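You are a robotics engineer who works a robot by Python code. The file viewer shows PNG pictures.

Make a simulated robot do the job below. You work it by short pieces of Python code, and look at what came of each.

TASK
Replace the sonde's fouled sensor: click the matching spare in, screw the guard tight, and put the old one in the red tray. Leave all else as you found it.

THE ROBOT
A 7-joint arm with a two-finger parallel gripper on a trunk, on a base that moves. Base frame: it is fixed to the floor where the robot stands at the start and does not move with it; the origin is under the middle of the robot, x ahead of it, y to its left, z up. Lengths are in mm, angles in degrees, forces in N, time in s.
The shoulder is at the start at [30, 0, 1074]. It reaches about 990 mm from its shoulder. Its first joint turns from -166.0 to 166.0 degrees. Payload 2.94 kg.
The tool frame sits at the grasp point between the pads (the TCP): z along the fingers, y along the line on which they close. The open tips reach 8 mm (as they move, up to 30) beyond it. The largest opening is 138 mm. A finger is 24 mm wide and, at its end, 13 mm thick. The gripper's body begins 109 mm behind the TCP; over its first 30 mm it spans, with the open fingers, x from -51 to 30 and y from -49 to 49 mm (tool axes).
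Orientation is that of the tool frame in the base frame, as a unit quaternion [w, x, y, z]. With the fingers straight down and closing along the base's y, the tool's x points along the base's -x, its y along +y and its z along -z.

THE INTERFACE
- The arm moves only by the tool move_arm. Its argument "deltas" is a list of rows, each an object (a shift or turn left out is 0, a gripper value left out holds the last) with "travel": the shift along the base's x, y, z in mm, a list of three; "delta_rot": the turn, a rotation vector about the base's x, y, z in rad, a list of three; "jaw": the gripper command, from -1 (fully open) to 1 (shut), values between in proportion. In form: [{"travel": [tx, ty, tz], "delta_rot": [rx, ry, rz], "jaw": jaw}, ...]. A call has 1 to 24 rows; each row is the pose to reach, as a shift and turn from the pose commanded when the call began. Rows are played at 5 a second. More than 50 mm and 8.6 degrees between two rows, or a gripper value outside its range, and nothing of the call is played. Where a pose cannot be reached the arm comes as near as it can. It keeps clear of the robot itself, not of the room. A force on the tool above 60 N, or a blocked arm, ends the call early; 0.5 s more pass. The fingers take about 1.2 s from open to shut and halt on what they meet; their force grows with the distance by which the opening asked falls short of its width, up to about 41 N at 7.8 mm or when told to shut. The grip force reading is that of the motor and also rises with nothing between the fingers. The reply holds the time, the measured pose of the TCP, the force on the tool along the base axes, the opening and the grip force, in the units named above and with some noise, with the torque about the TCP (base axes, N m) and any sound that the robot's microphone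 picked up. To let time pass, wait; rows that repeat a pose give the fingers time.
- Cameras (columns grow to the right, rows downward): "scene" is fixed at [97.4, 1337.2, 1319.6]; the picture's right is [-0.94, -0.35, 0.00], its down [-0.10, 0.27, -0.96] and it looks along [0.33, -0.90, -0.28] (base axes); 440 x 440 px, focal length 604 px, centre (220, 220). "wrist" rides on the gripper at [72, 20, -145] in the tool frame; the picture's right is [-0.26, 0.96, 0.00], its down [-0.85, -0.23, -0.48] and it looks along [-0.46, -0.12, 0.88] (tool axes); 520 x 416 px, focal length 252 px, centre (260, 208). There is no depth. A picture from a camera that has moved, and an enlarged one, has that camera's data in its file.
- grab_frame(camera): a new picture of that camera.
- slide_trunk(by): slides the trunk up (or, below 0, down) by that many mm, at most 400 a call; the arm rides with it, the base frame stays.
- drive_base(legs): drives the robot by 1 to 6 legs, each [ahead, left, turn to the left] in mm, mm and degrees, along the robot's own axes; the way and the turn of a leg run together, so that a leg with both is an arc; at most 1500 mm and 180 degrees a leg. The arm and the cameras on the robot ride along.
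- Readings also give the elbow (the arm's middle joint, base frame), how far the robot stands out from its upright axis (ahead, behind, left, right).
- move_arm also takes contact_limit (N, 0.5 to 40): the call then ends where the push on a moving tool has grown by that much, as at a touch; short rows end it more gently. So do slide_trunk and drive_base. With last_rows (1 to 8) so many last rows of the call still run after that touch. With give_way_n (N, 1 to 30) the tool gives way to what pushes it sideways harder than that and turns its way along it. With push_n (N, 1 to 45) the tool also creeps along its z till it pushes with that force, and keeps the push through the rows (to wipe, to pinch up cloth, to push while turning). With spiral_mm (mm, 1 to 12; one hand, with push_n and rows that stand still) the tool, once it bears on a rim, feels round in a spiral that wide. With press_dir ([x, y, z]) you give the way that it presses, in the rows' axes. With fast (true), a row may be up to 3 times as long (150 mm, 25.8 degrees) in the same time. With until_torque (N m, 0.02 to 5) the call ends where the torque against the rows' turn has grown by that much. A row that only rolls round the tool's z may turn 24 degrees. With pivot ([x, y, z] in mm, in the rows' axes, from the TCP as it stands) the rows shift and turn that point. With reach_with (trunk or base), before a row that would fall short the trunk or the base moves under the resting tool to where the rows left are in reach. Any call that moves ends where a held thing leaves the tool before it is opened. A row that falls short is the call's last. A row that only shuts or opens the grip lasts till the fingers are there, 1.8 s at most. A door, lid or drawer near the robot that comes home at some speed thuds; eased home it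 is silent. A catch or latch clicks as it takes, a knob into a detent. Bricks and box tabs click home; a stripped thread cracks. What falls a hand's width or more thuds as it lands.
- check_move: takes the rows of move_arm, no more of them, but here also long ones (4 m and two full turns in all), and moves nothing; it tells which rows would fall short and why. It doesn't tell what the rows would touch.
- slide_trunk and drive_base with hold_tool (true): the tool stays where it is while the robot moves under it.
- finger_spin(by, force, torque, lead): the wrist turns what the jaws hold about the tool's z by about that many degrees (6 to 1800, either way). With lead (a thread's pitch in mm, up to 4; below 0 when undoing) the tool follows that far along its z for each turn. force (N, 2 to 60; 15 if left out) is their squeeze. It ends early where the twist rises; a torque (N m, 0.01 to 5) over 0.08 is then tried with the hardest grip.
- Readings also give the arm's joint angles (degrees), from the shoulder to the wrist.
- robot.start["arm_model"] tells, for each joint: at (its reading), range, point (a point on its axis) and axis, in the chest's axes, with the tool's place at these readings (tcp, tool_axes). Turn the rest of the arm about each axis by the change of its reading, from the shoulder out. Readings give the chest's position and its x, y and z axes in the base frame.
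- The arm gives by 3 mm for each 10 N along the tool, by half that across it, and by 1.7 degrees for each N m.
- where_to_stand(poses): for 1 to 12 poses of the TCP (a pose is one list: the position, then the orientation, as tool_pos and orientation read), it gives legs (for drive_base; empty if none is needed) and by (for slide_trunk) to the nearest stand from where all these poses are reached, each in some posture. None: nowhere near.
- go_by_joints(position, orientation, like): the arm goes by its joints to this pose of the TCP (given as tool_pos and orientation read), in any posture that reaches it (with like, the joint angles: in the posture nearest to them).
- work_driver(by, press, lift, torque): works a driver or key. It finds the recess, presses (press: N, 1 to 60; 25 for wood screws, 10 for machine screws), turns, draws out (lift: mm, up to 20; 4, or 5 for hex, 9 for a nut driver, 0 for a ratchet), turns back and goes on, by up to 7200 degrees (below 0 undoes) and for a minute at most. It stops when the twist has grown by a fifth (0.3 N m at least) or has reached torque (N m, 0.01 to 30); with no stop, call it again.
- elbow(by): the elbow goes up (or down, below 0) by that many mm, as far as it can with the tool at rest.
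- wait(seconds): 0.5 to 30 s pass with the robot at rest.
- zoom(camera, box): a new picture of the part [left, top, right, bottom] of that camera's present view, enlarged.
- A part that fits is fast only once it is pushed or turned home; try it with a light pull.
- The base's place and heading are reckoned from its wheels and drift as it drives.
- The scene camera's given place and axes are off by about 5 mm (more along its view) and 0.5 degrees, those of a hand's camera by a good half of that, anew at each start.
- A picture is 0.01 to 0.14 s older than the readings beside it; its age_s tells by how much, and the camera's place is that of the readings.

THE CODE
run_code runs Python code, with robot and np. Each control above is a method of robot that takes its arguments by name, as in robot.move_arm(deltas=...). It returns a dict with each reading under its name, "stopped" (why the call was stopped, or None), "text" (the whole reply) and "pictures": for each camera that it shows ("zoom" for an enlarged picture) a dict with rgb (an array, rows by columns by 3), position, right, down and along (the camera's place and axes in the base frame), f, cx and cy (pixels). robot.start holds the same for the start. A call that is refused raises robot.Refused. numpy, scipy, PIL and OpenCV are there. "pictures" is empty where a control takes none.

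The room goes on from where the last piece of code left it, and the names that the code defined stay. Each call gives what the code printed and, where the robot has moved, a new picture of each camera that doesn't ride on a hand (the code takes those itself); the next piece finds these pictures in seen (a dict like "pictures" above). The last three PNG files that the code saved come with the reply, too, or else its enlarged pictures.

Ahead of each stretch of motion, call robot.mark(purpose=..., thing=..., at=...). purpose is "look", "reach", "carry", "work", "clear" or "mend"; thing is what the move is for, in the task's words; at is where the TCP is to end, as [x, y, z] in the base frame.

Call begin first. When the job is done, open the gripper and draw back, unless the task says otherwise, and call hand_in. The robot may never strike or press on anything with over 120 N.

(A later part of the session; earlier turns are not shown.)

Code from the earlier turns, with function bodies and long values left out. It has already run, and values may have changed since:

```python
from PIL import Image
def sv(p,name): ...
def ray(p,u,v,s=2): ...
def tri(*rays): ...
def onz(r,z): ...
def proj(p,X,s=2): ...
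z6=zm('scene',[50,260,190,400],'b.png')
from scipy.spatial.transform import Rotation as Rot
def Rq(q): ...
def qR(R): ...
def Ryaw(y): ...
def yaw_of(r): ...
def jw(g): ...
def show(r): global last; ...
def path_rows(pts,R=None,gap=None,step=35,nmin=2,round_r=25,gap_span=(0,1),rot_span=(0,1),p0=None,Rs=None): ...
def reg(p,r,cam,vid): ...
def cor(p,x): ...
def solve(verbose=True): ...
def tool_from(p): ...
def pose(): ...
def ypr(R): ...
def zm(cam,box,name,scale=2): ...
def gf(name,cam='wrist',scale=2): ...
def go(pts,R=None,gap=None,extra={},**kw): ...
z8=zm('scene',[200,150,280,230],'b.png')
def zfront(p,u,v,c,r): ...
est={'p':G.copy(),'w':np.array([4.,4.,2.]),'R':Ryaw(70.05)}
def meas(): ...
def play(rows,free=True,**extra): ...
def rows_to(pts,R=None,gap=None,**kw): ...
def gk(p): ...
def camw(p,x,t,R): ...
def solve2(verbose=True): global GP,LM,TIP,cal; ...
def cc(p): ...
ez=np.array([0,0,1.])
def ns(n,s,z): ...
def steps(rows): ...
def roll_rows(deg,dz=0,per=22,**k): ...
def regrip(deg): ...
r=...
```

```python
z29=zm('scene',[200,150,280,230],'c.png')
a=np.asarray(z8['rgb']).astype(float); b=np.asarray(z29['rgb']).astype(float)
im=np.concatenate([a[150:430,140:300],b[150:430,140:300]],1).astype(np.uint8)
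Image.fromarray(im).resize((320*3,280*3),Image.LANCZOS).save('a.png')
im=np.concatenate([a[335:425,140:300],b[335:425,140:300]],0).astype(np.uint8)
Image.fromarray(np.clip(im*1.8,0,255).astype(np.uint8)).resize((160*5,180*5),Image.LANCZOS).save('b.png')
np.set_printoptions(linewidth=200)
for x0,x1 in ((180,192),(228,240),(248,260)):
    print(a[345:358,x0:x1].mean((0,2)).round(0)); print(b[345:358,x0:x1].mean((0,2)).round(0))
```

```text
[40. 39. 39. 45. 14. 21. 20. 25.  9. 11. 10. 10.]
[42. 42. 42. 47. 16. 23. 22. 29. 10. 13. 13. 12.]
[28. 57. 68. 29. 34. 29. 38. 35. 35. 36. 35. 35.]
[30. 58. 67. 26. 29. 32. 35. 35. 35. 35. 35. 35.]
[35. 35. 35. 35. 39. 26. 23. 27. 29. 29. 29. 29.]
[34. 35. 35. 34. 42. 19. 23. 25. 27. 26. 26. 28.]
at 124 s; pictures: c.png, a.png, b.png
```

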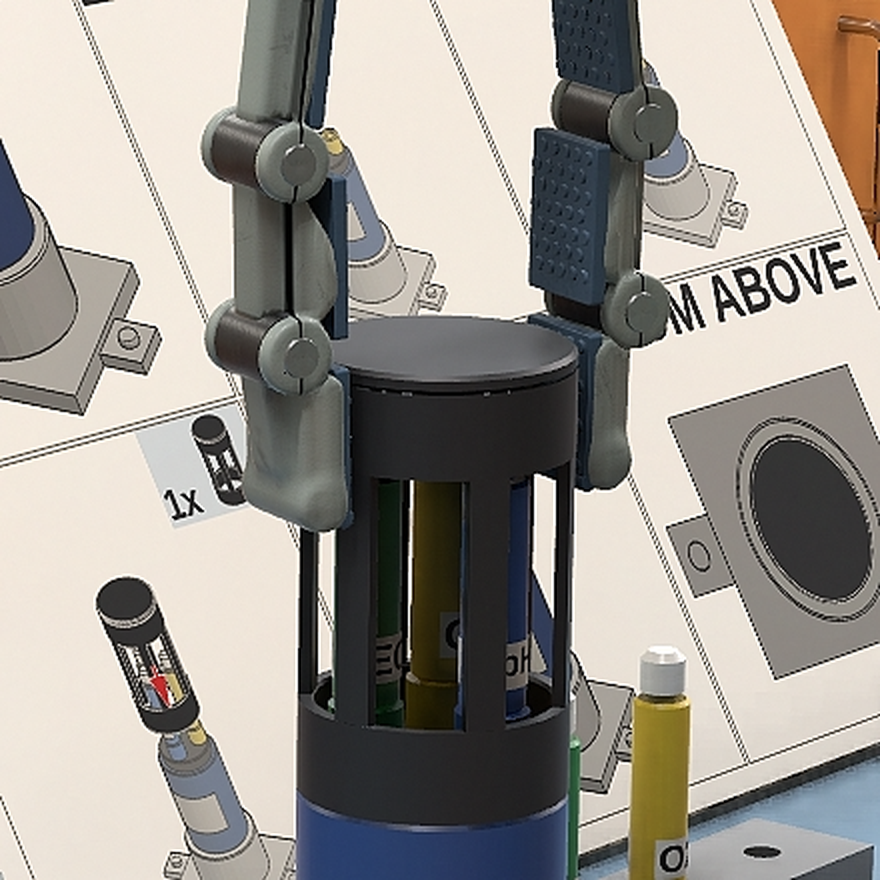

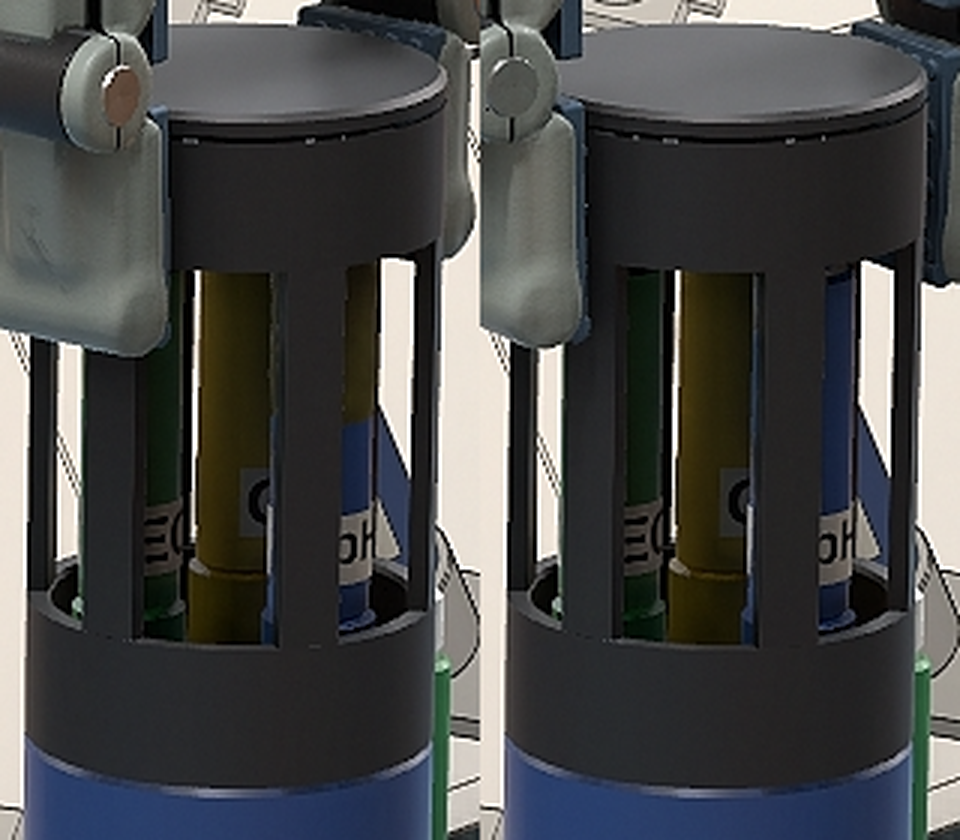

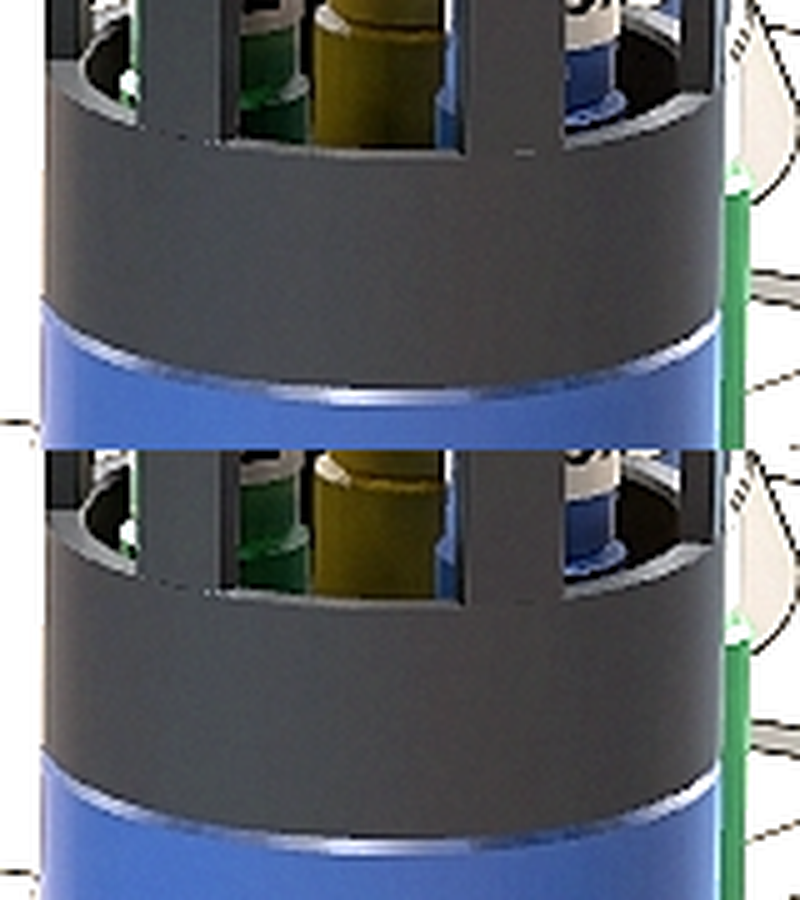

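```python
rows=[{'delta_rot':[0,0,-float(np.radians(a))]} for a in (1,2,2.6,3.0)]
r=play(rows,until_torque=1.4,free=False); print(r.get('heard'))
z30=zm('scene',[150,255,230,335],'a.png'); v8=gf('b.png'); w21=zm('wrist',[340,0,460,96],'c.png')
```

```text
t 125.7 pos [508.8, 52.1, 1000.5] ypr [-39.77   0.22   0.08] F [-0.1, -0.7, 0.3] T [0.05, 0.01, 1.2] gap 56.9 gf 39.5 stopped None
   J [-9.8, 19.9, -4.7, 97.1, 1.8, 63.3, 44.3] {"joints allow a turn about the tool's z of": [170.0, -270.0]}
   meas [509.34  51.4  999.95] [-39.74   0.18   0.04] est [ 509.15   50.88 1000.33] [-4.219e+01  2.500e-01 -2.000e-02]
None
at 126 s; pictures: scene, a.png, b.png, c.png
```

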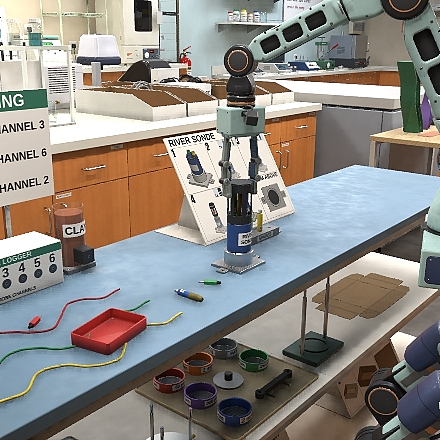

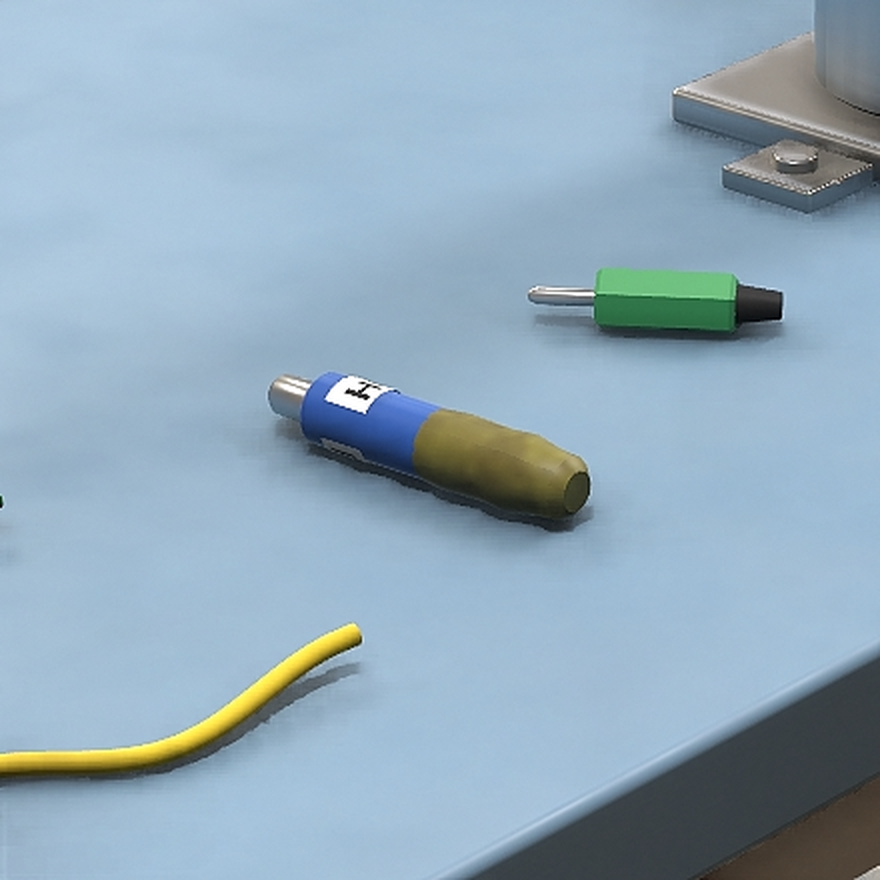

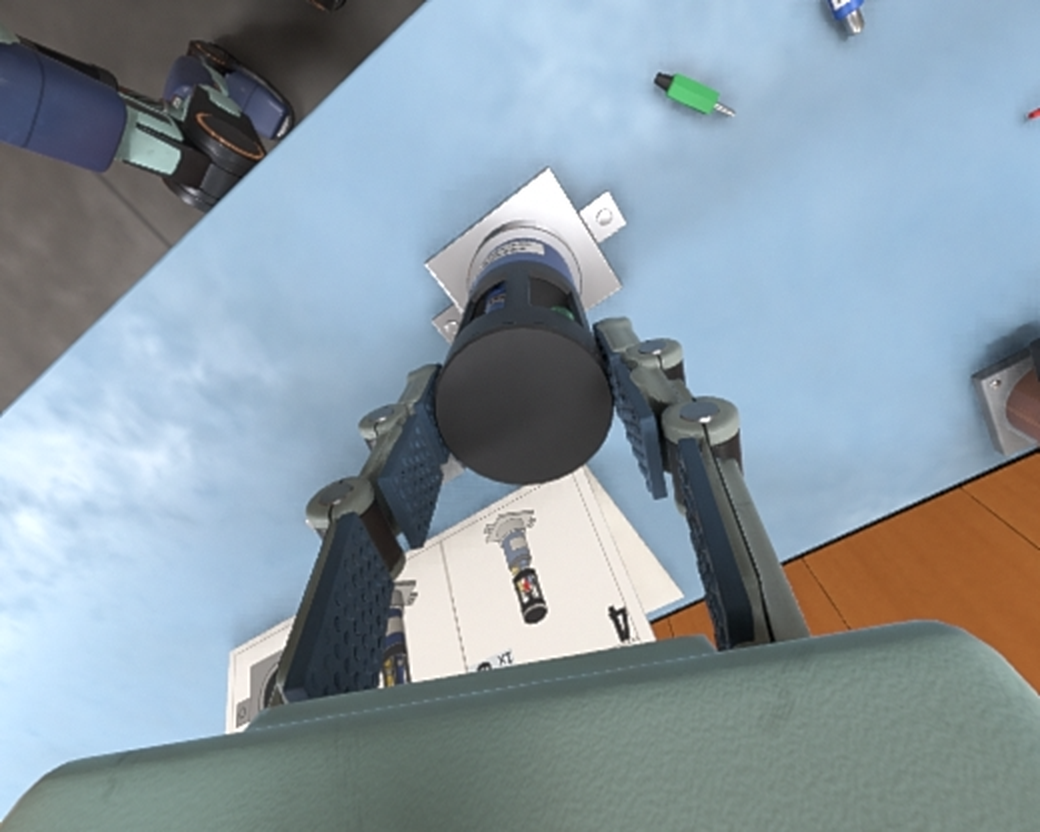

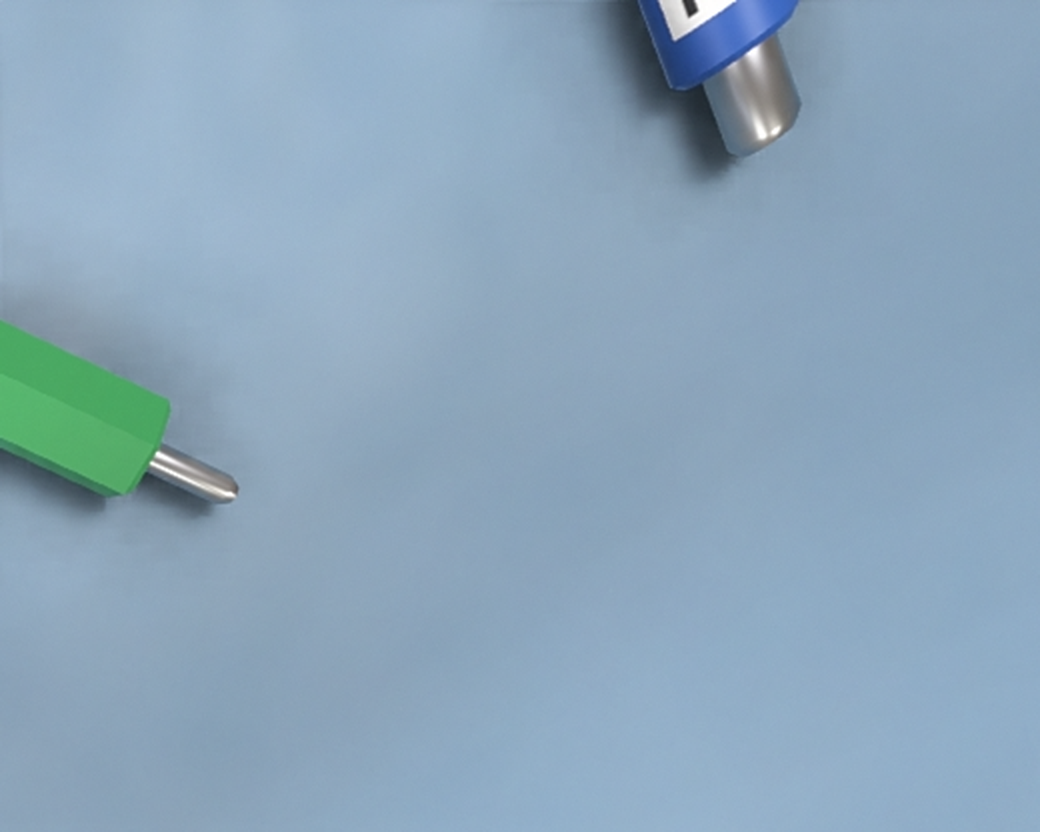

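```python
print('pin',tri(ray(cc(w21),768,135),ray(cc(z30),277,393)),onz(ray(cc(w21),768,135),807.5),onz(ray(cc(z30),277,393),807.5))
print('cap',onz(ray(cc(z30),577,493),807.5))
for uv in [(603,355),(385,302),(133,457),(367,527)]: print('tray',onz(ray(cc(z6),*uv),823.8))
```

```text
pin (array([581.8, 259.9, 805.9]), [0.2, 0.2]) [581.5 259.3 807.5] [580.1 263.4 807.5]
cap [509.3 286.3 807.5]
tray [567.1 425.6 823.8]
tray [645.5 415.8 823.8]
tray [660.8 528.9 823.8]
tray [579.5 541.7 823.8]
at 126 s; pictures: none, as the robot has not moved
```

```python
robot.mark(purpose='clear',thing='guard',at=[509,50.8,1000.3])
r=play([{'jaw':jw(74)}])
robot.mark(purpose='reach',thing='old sensor',at=[544,272.4,833])
p=est['p']
rows=rows_to([[p[0],p[1],1060],[530,190,1060],[544,272.4,950],[544,272.4,833]],Ryaw(-18.5),gap=36,gap_span=(0.22,1),rot_span=(0.12,0.8),step=26,round_r=28)
rows+=[dict(rows[-1])]
print(len(rows),steps(rows))
r=play(rows)
w22=zm('wrist',[195,115,335,227],'b.png'); z31=zm('scene',[150,250,230,330],'c.png')
```

```text
t 126.5 pos [508.8, 52.0, 1000.5] ypr [-41.84   0.21   0.08] F [0.0, 0.1, -0.5] T [-0.01, 0.02, 0.01] gap 74.3 gf 0.1 stopped None
   J [-10.0, 19.9, -5.0, 97.1, 2.0, 63.3, 46.1] {'mean force': [-0.1, -0.36, -0.34], "joints allow a turn about the tool's z of": [170.0, -270.0]}
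   meas [ 508.61   50.93 1000.4 ] [-41.76   0.25   0.09] est [ 508.88   50.9  1000.36] [-4.219e+01  2.500e-01 -2.000e-02]
23 (np.float64(24.9), np.float64(1.98))
t 131.3 pos [543.8, 272.5, 832.4] ypr [-18.53  -0.09  -0.13] F [-0.3, 0.8, -0.5] T [0.0, 0.01, 0.0] gap 36.1 gf 0.2 stopped None
   J [-26.0, 46.9, 3.1, 81.5, -3.1, 51.7, 48.5] {"joints allow a turn about the tool's z of": [160.0, -250.0]}
   meas [544.52 272.03 832.39] [-18.51  -0.09  -0.12] est [544.17 272.28 832.8 ] [-18.5   0.   -0. ]
at 131 s; pictures: scene, b.png, c.png
```

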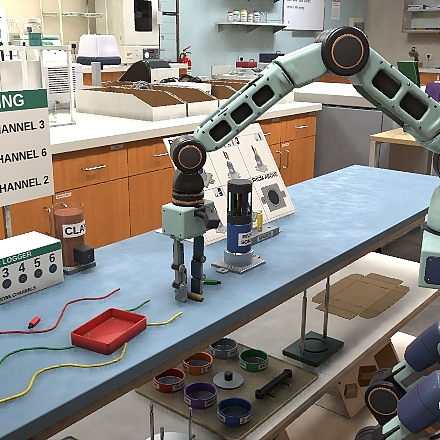

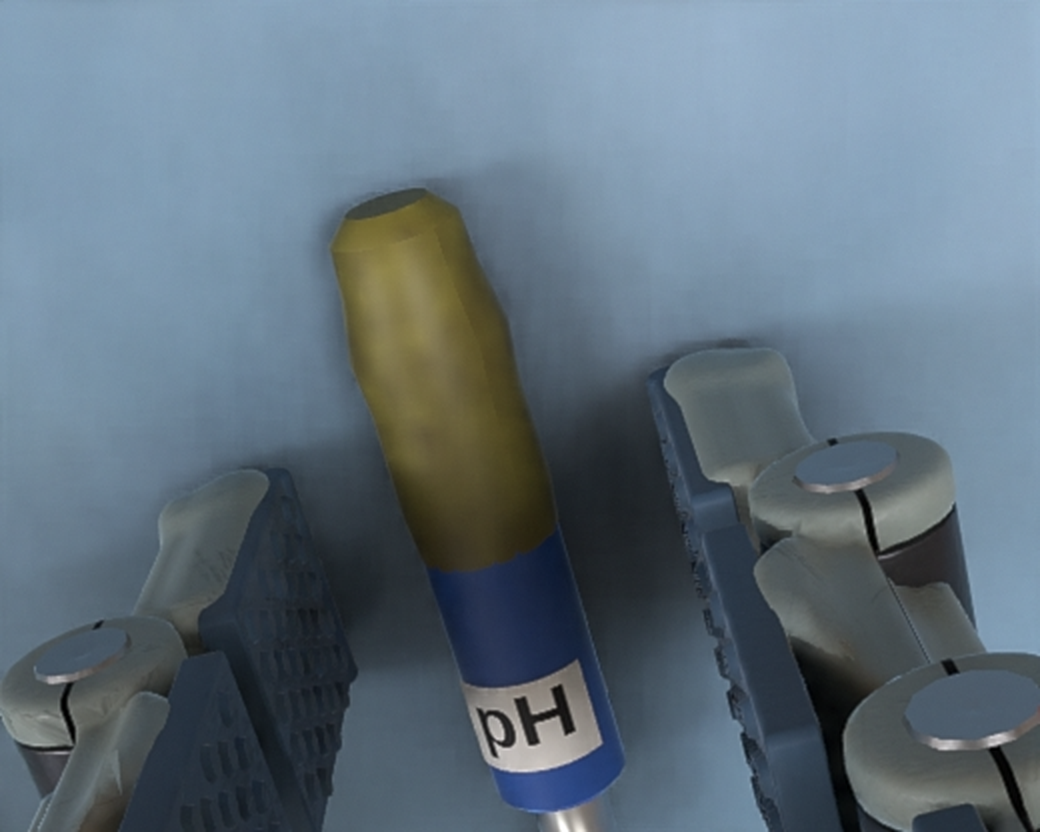

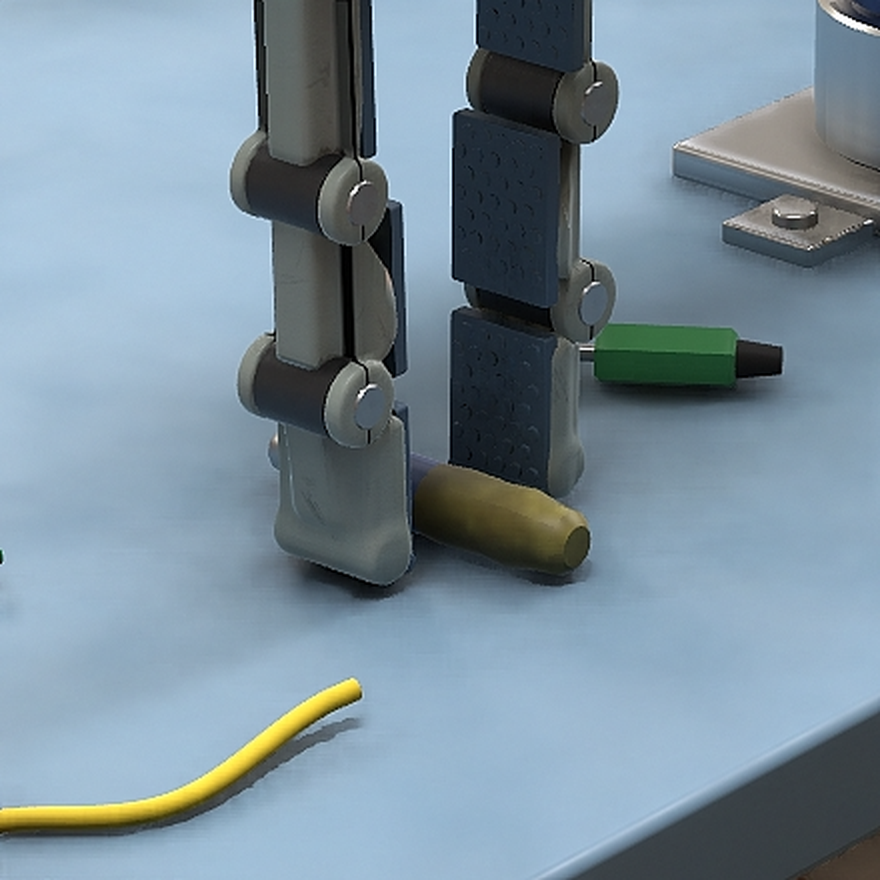

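```python
r=play([{'jaw':1}],free=False)
if 11<r['finger_gap']<17:
    robot.mark(purpose='carry',thing='old sensor',at=[613,478,835])
    p=est['p']
    rows=rows_to([[p[0],p[1],905],[613,478,905],[613,478,846]],Ryaw(-95),rot_span=(0.1,0.85),step=26,round_r=35)
    print(len(rows),steps(rows),robot.check_move(deltas=rows)['text'])
    r=play(rows)
v9=gf('b.png'); z32=zm('scene',[55,265,165,375],'c.png')
```

```text
t 132.1 pos [543.7, 272.5, 832.5] ypr [-18.53  -0.09  -0.13] F [0.0, 0.7, 0.6] T [-0.02, -0.01, 0.01] gap 14.1 gf 40.5 stopped None
   J [-26.0, 46.9, 3.1, 81.6, -3.1, 51.6, 48.5] {'mean force': [0.22, 0.12, -0.15], "joints allow a turn about the tool's z of": [160.0, -250.0]}
   meas [544.4  272.05 832.5 ] [-18.5   -0.1   -0.12] est [544.17 272.28 832.8 ] [-18.5   0.   -0. ]
18 (np.float64(22.4), np.float64(7.07)) would fall short: row 12, 13, 14, 15, 16, 17, 18 (row 12: the arm is stretched; short by 8.0 mm and 3.0 degrees; no clear posture reaches the last pose from here; it does with the base 71.0 mm ahead and 71.0 to the left; it does with the tool turned by [19.0, -23.0, 0.0] degrees about the base axes; with reach_with the robot looks for a place from which the rows are in reach)
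t 135.0 pos [592.5, 424.4, 904.8] ypr [-7.734e+01 -1.600e-01  2.000e-02] F [0.2, 0.0, -0.7] T [0.0, 0.0, -0.02] gap 13.5 gf 40.8 stopped None
   J [-38.2, 75.7, -11.1, 12.2, 10.7, 92.2, 113.2] {'out of reach, approached as far as the arm can': 'row 12 (row 12: the arm is stretched; short by 8.0 mm and 3.0 degrees)', "joints allow a turn about the tool's z of": [60.0, -290.0]}
   meas [593.11 424.13 904.52] [-7.737e+01 -1.300e-01  3.000e-02] est [608.03 464.53 860.63] [-95.   0.  -0.]
at 135 s; pictures: scene, b.png, c.png
```

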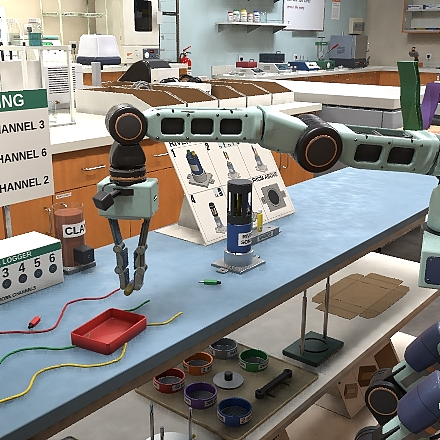

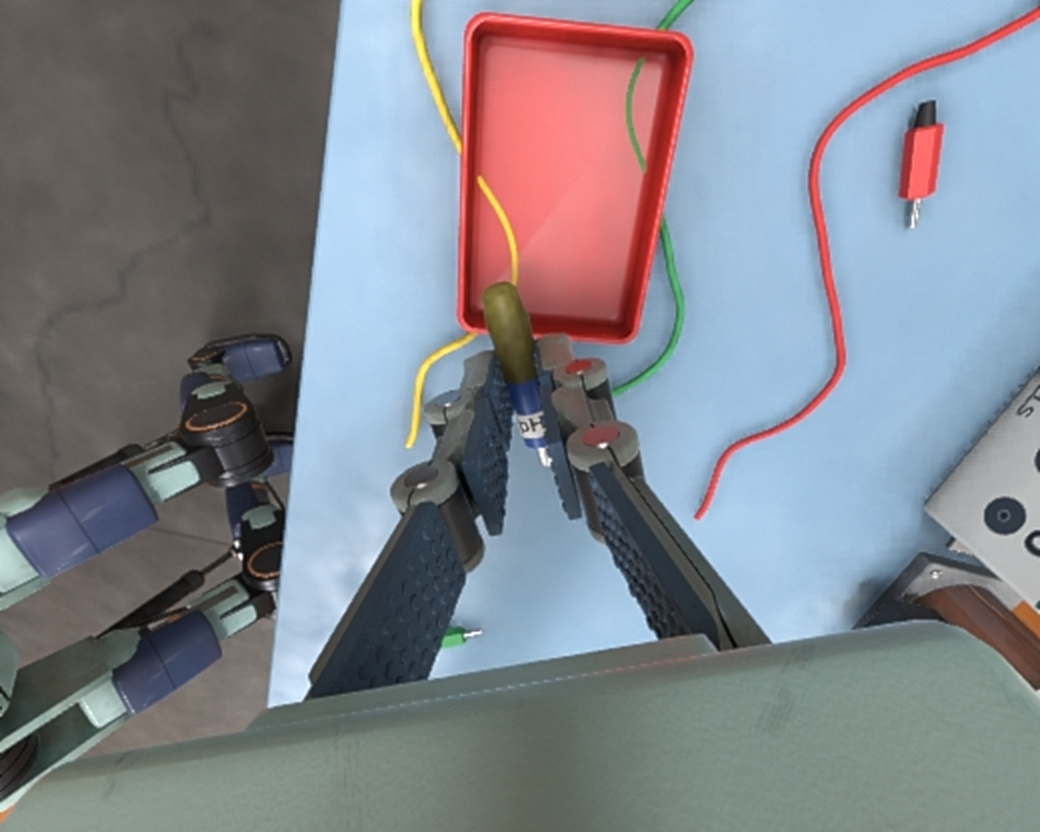

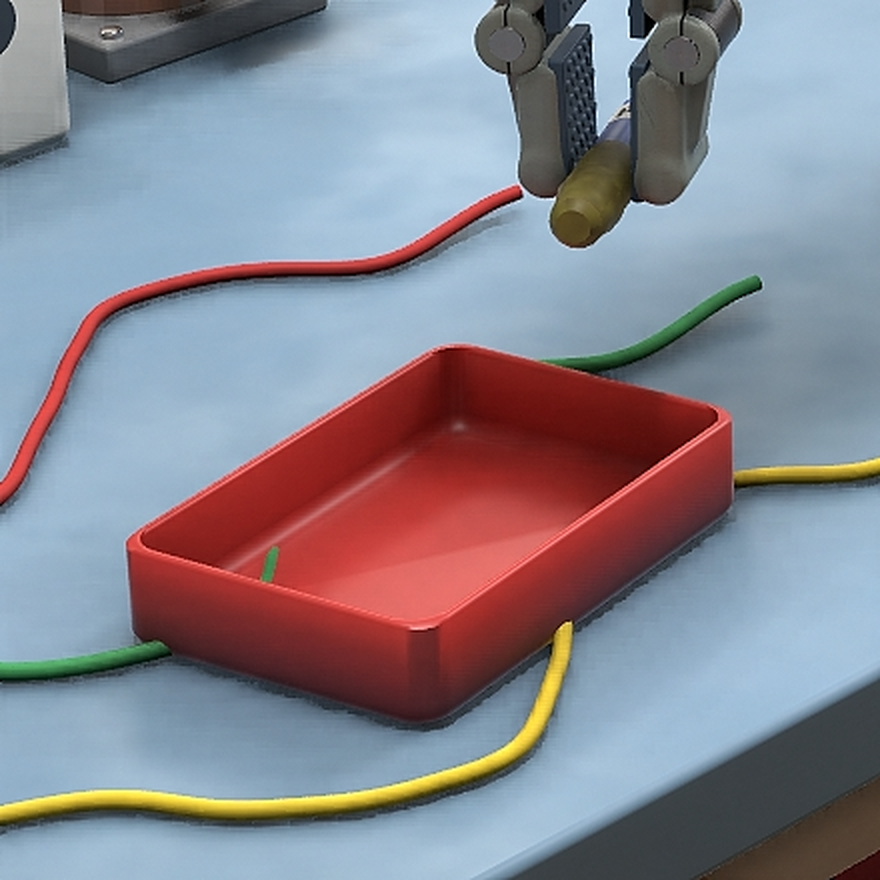

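```python
est['p'],est['R']=meas(); est['w']=np.array([2.,2,2])
for uv in [(470,18),(688,37),(635,338),(461,326)]: print('tray',onz(ray(cc(v9),*uv),823.8))
rad=np.array([583,478,0.]); rad/=np.linalg.norm(rad); tan=np.cross(ez,rad)
Rl=Rot.from_rotvec(-np.radians(12)*tan)*Ryaw(-95)
Tl=np.array([611,476,814.5])-Rl.apply([0,0,25]); print(Tl,Rl.apply([0,0,1]),Rl.apply([1,0,0]))
rows=rows_to([Tl+[0,0,50],Tl+[0,0,10]],Rl,step=16,round_r=20,rot_span=(0,0.55))
print(len(rows),steps(rows),robot.check_move(deltas=rows)['text'])
```

```text
tray [580.  540.  823.8]
tray [658.2 530.8 823.8]
tray [646.1 417.3 823.8]
tray [565.2 426.7 823.8]
[606.98051184 472.70443337 838.95369002] [ 0.16077953  0.13182267 -0.9781476 ] [0.07534332 0.98650973 0.1453339 ]
8 (np.float64(13.5), np.float64(5.96)) every row is in reach
at 135 s; pictures: scene
```

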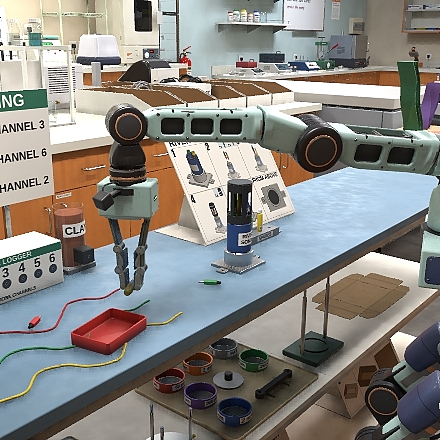

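```python
robot.mark(purpose='carry',thing='old sensor',at=Tl.round(1).tolist())
r=play(rows)
if r['stopped'] is None and np.linalg.norm(np.array(r['tool_pos'])-Tl-[0,0,10])<5:
    r=play([{'travel':[0,0,-d]} for d in (4,7,9,10.5,12,13.5,15)],contact_limit=2)
v10=gf('b.png'); z33=zm('scene',[55,265,165,375],'c.png')
```

```text
t 137.0 pos [607.2, 474.4, 849.2] ypr [-94.37  -9.16   7.55] F [-0.3, 0.1, 0.1] T [0.0, 0.0, 0.0] gap 13.5 gf 40.5 stopped None
   J [-42.5, 67.5, -9.5, 39.2, 9.9, 62.0, 131.1] {"joints allow a turn about the tool's z of": [50.0, -320.0]}
   meas [606.99 473.65 849.19] [-94.33  -9.18   7.58] est [606.99 473.18 849.07] [-94.38  -9.25   7.68]
t 138.8 pos [608.3, 475.0, 839.7] ypr [-94.45  -9.23   7.45] F [-0.3, -0.2, 1.3] T [-0.02, 0.04, -0.02] gap 13.5 gf 41.1 stopped stopped in row 6: the force on the tool changed by as much as was asked; the commanded pose now lies on the row's line, as far along as the tool got
   J [-42.4, 68.6, -9.5, 38.5, 9.9, 61.4, 131.0] {"joints allow a turn about the tool's z of": [50.0, -320.0], 'stopped in row 6': "the force on the tool changed by as much as was asked; the commanded pose now lies on the row's line, as far along as the tool got"}
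   meas [608.65 474.72 839.27] [-94.41  -9.19   7.5 ] est [608.65 474.72 839.27] [-94.41  -9.19   7.5 ]
at 139 s; pictures: scene, b.png, c.png
```

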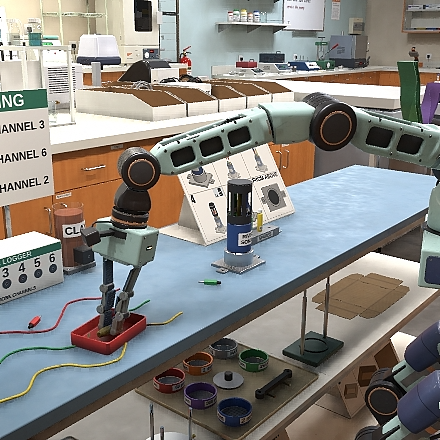

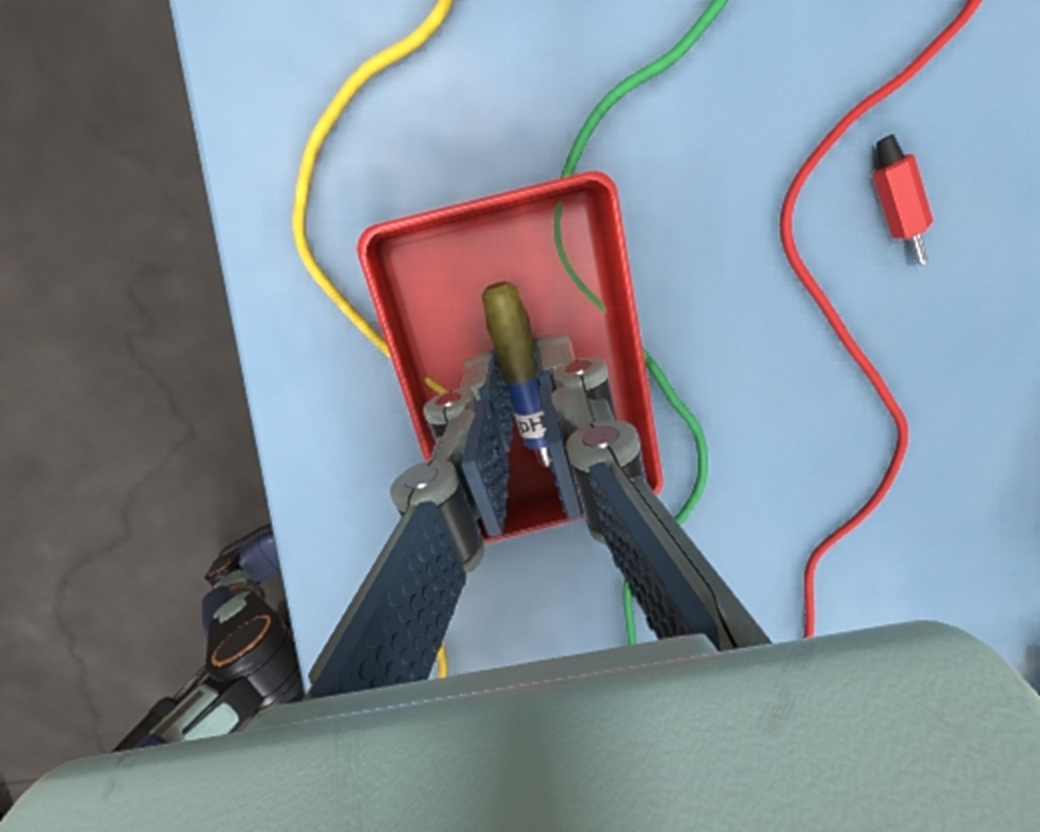

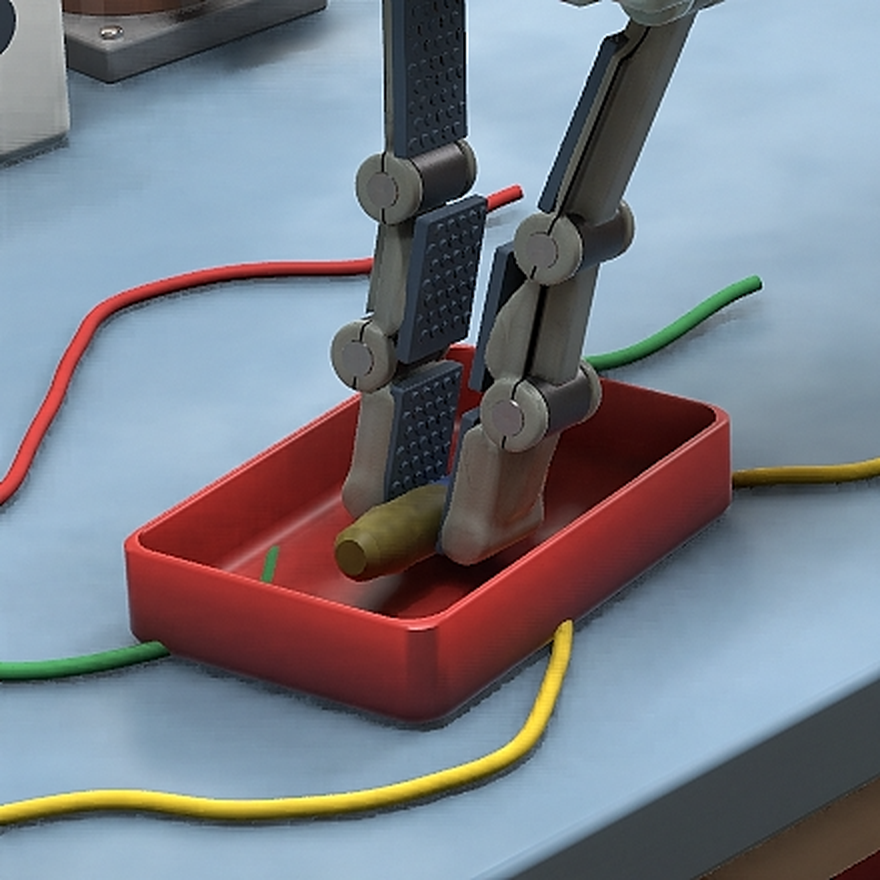

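```python
robot.mark(purpose='clear',thing='old sensor',at=[480,370,1030])
r=play([{'jaw':jw(26)}])
p=est['p']
rows=rows_to([p-Rl.apply([0,0,95]),[480,370,1030]],Ryaw(-90),gap=138,gap_span=(0.33,1),rot_span=(0.3,1),step=28,round_r=35)
ck=robot.check_move(deltas=rows)['text']; print(len(rows),steps(rows),ck)
if ck.startswith('every'): r=play(rows)
z34=zm('scene',[55,265,165,375],'a.png'); z35=zm('scene',[185,170,305,290],'b.png'); v11=gf('c.png')
```

```text
t 139.3 pos [608.2, 472.8, 839.6] ypr [-94.45  -9.23   7.45] F [1.2, 0.1, 0.6] T [-0.04, -0.02, 0.01] gap 26.2 gf 0.0 stopped None
   J [-42.4, 68.5, -9.5, 38.8, 9.9, 61.3, 130.9] {'mean force': [-0.03, 0.12, 0.32], "joints allow a turn about the tool's z of": [50.0, -320.0]}
   meas [608.76 472.38 839.63] [-94.43  -9.22   7.48] est [608.71 473.55 839.45] [-94.41  -9.19   7.5 ]
13 (np.float64(25.6), np.float64(1.76)) every row is in reach
t 142.4 pos [478.2, 368.4, 1031.1] ypr [-90.    -0.24   0.41] F [-0.2, 1.0, -0.5] T [0.0, 0.02, -0.02] gap 137.7 gf 0.0 stopped None
   J [-45.7, 34.6, -10.5, 69.5, 6.3, 76.1, 125.5] {"joints allow a turn about the tool's z of": [50.0, -330.0]}
   meas [ 478.7   368.46 1030.7 ] [-89.94  -0.23   0.37] est [ 479.56  369.49 1030.23] [-90.   0.  -0.]
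at 142 s; pictures: scene, a.png, b.png, c.png
```

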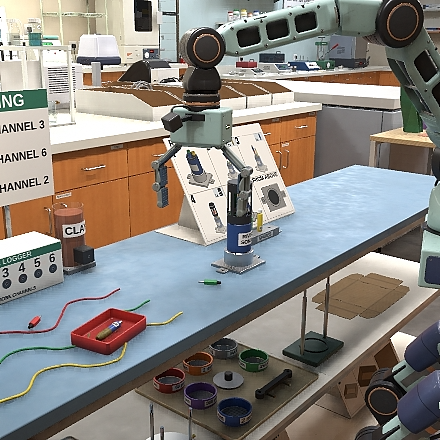

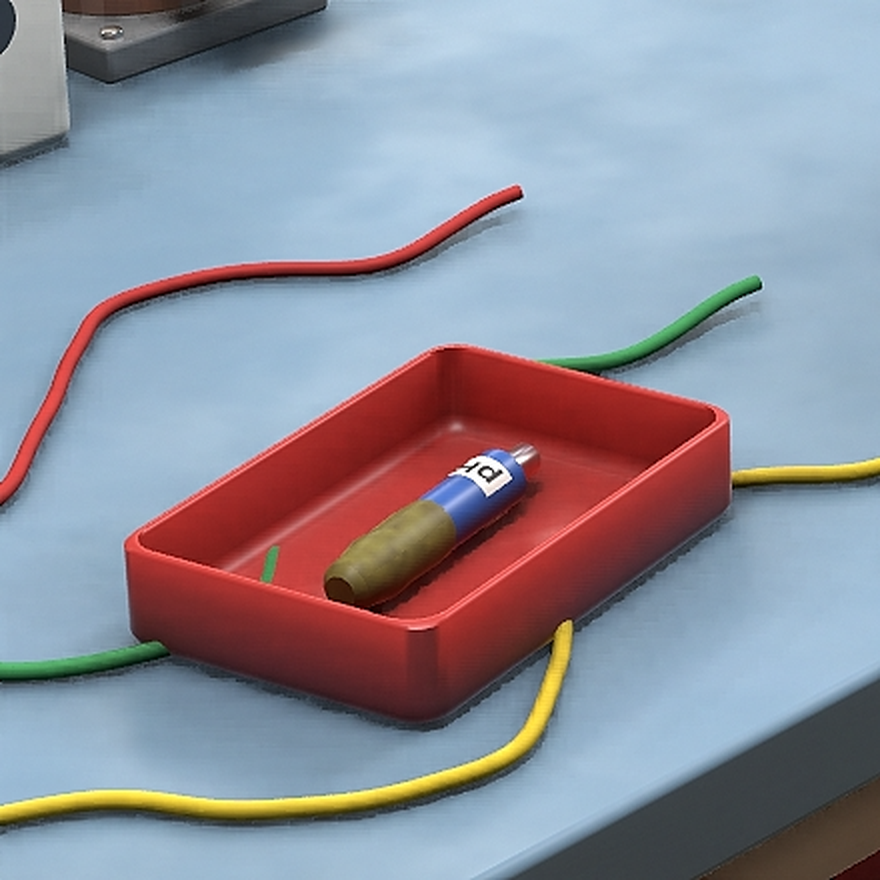

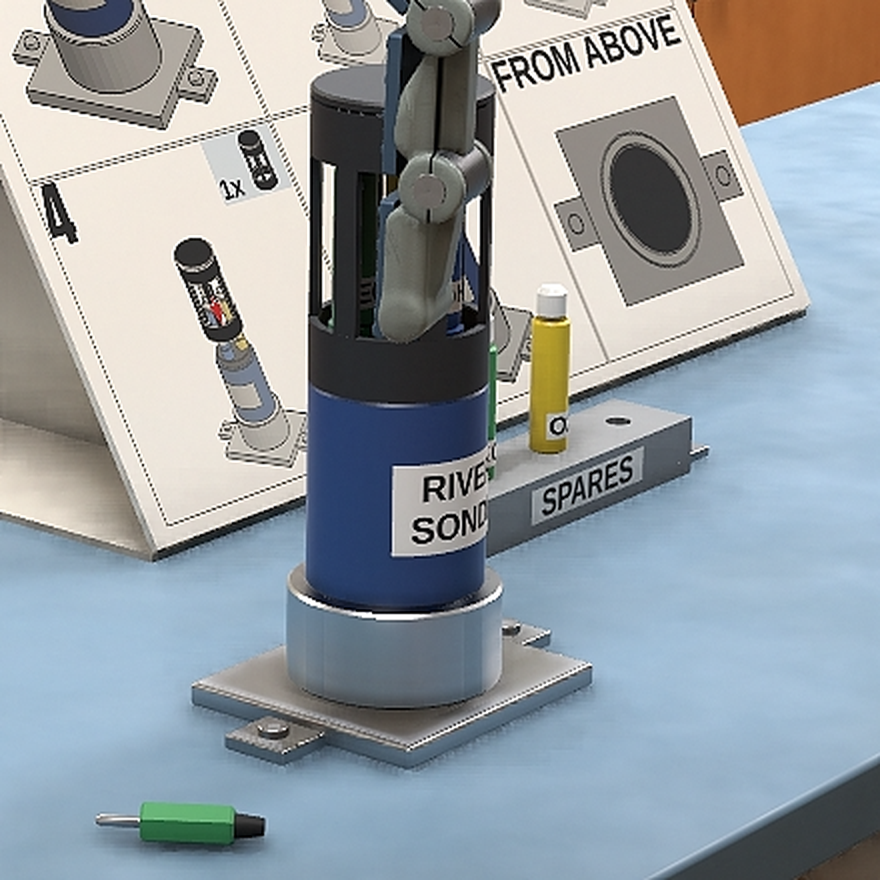

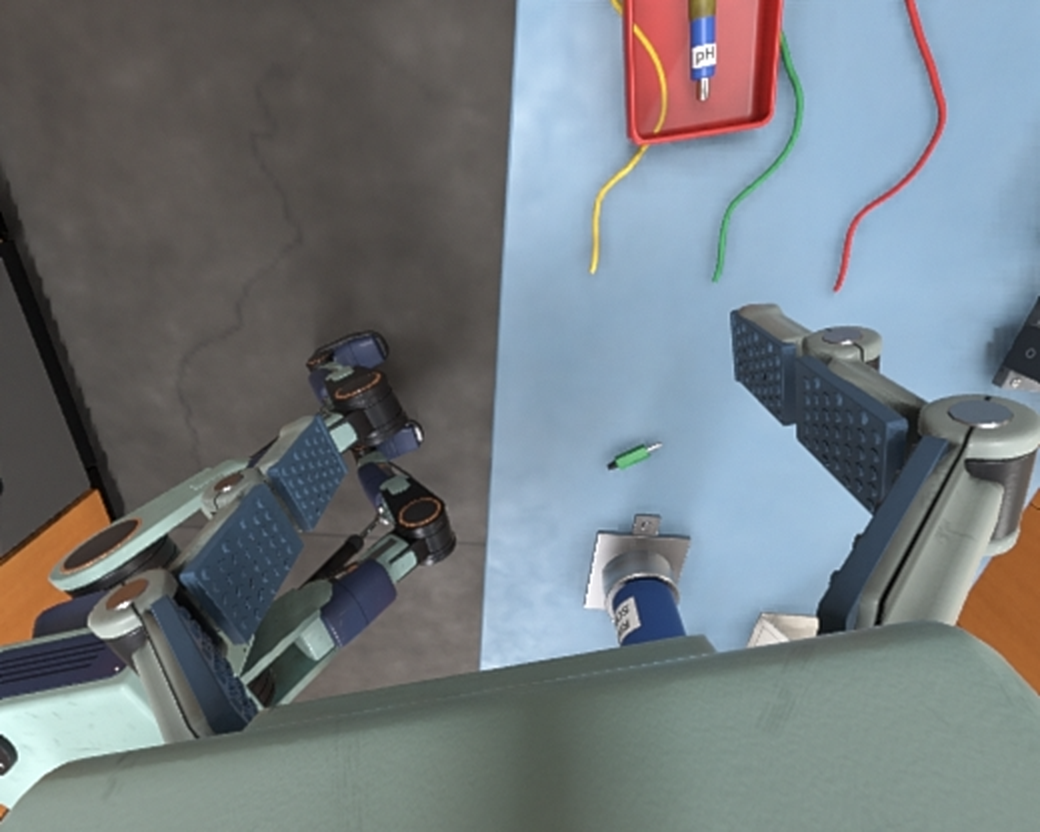

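Request:
hand_in()

```text
Handed in.
```

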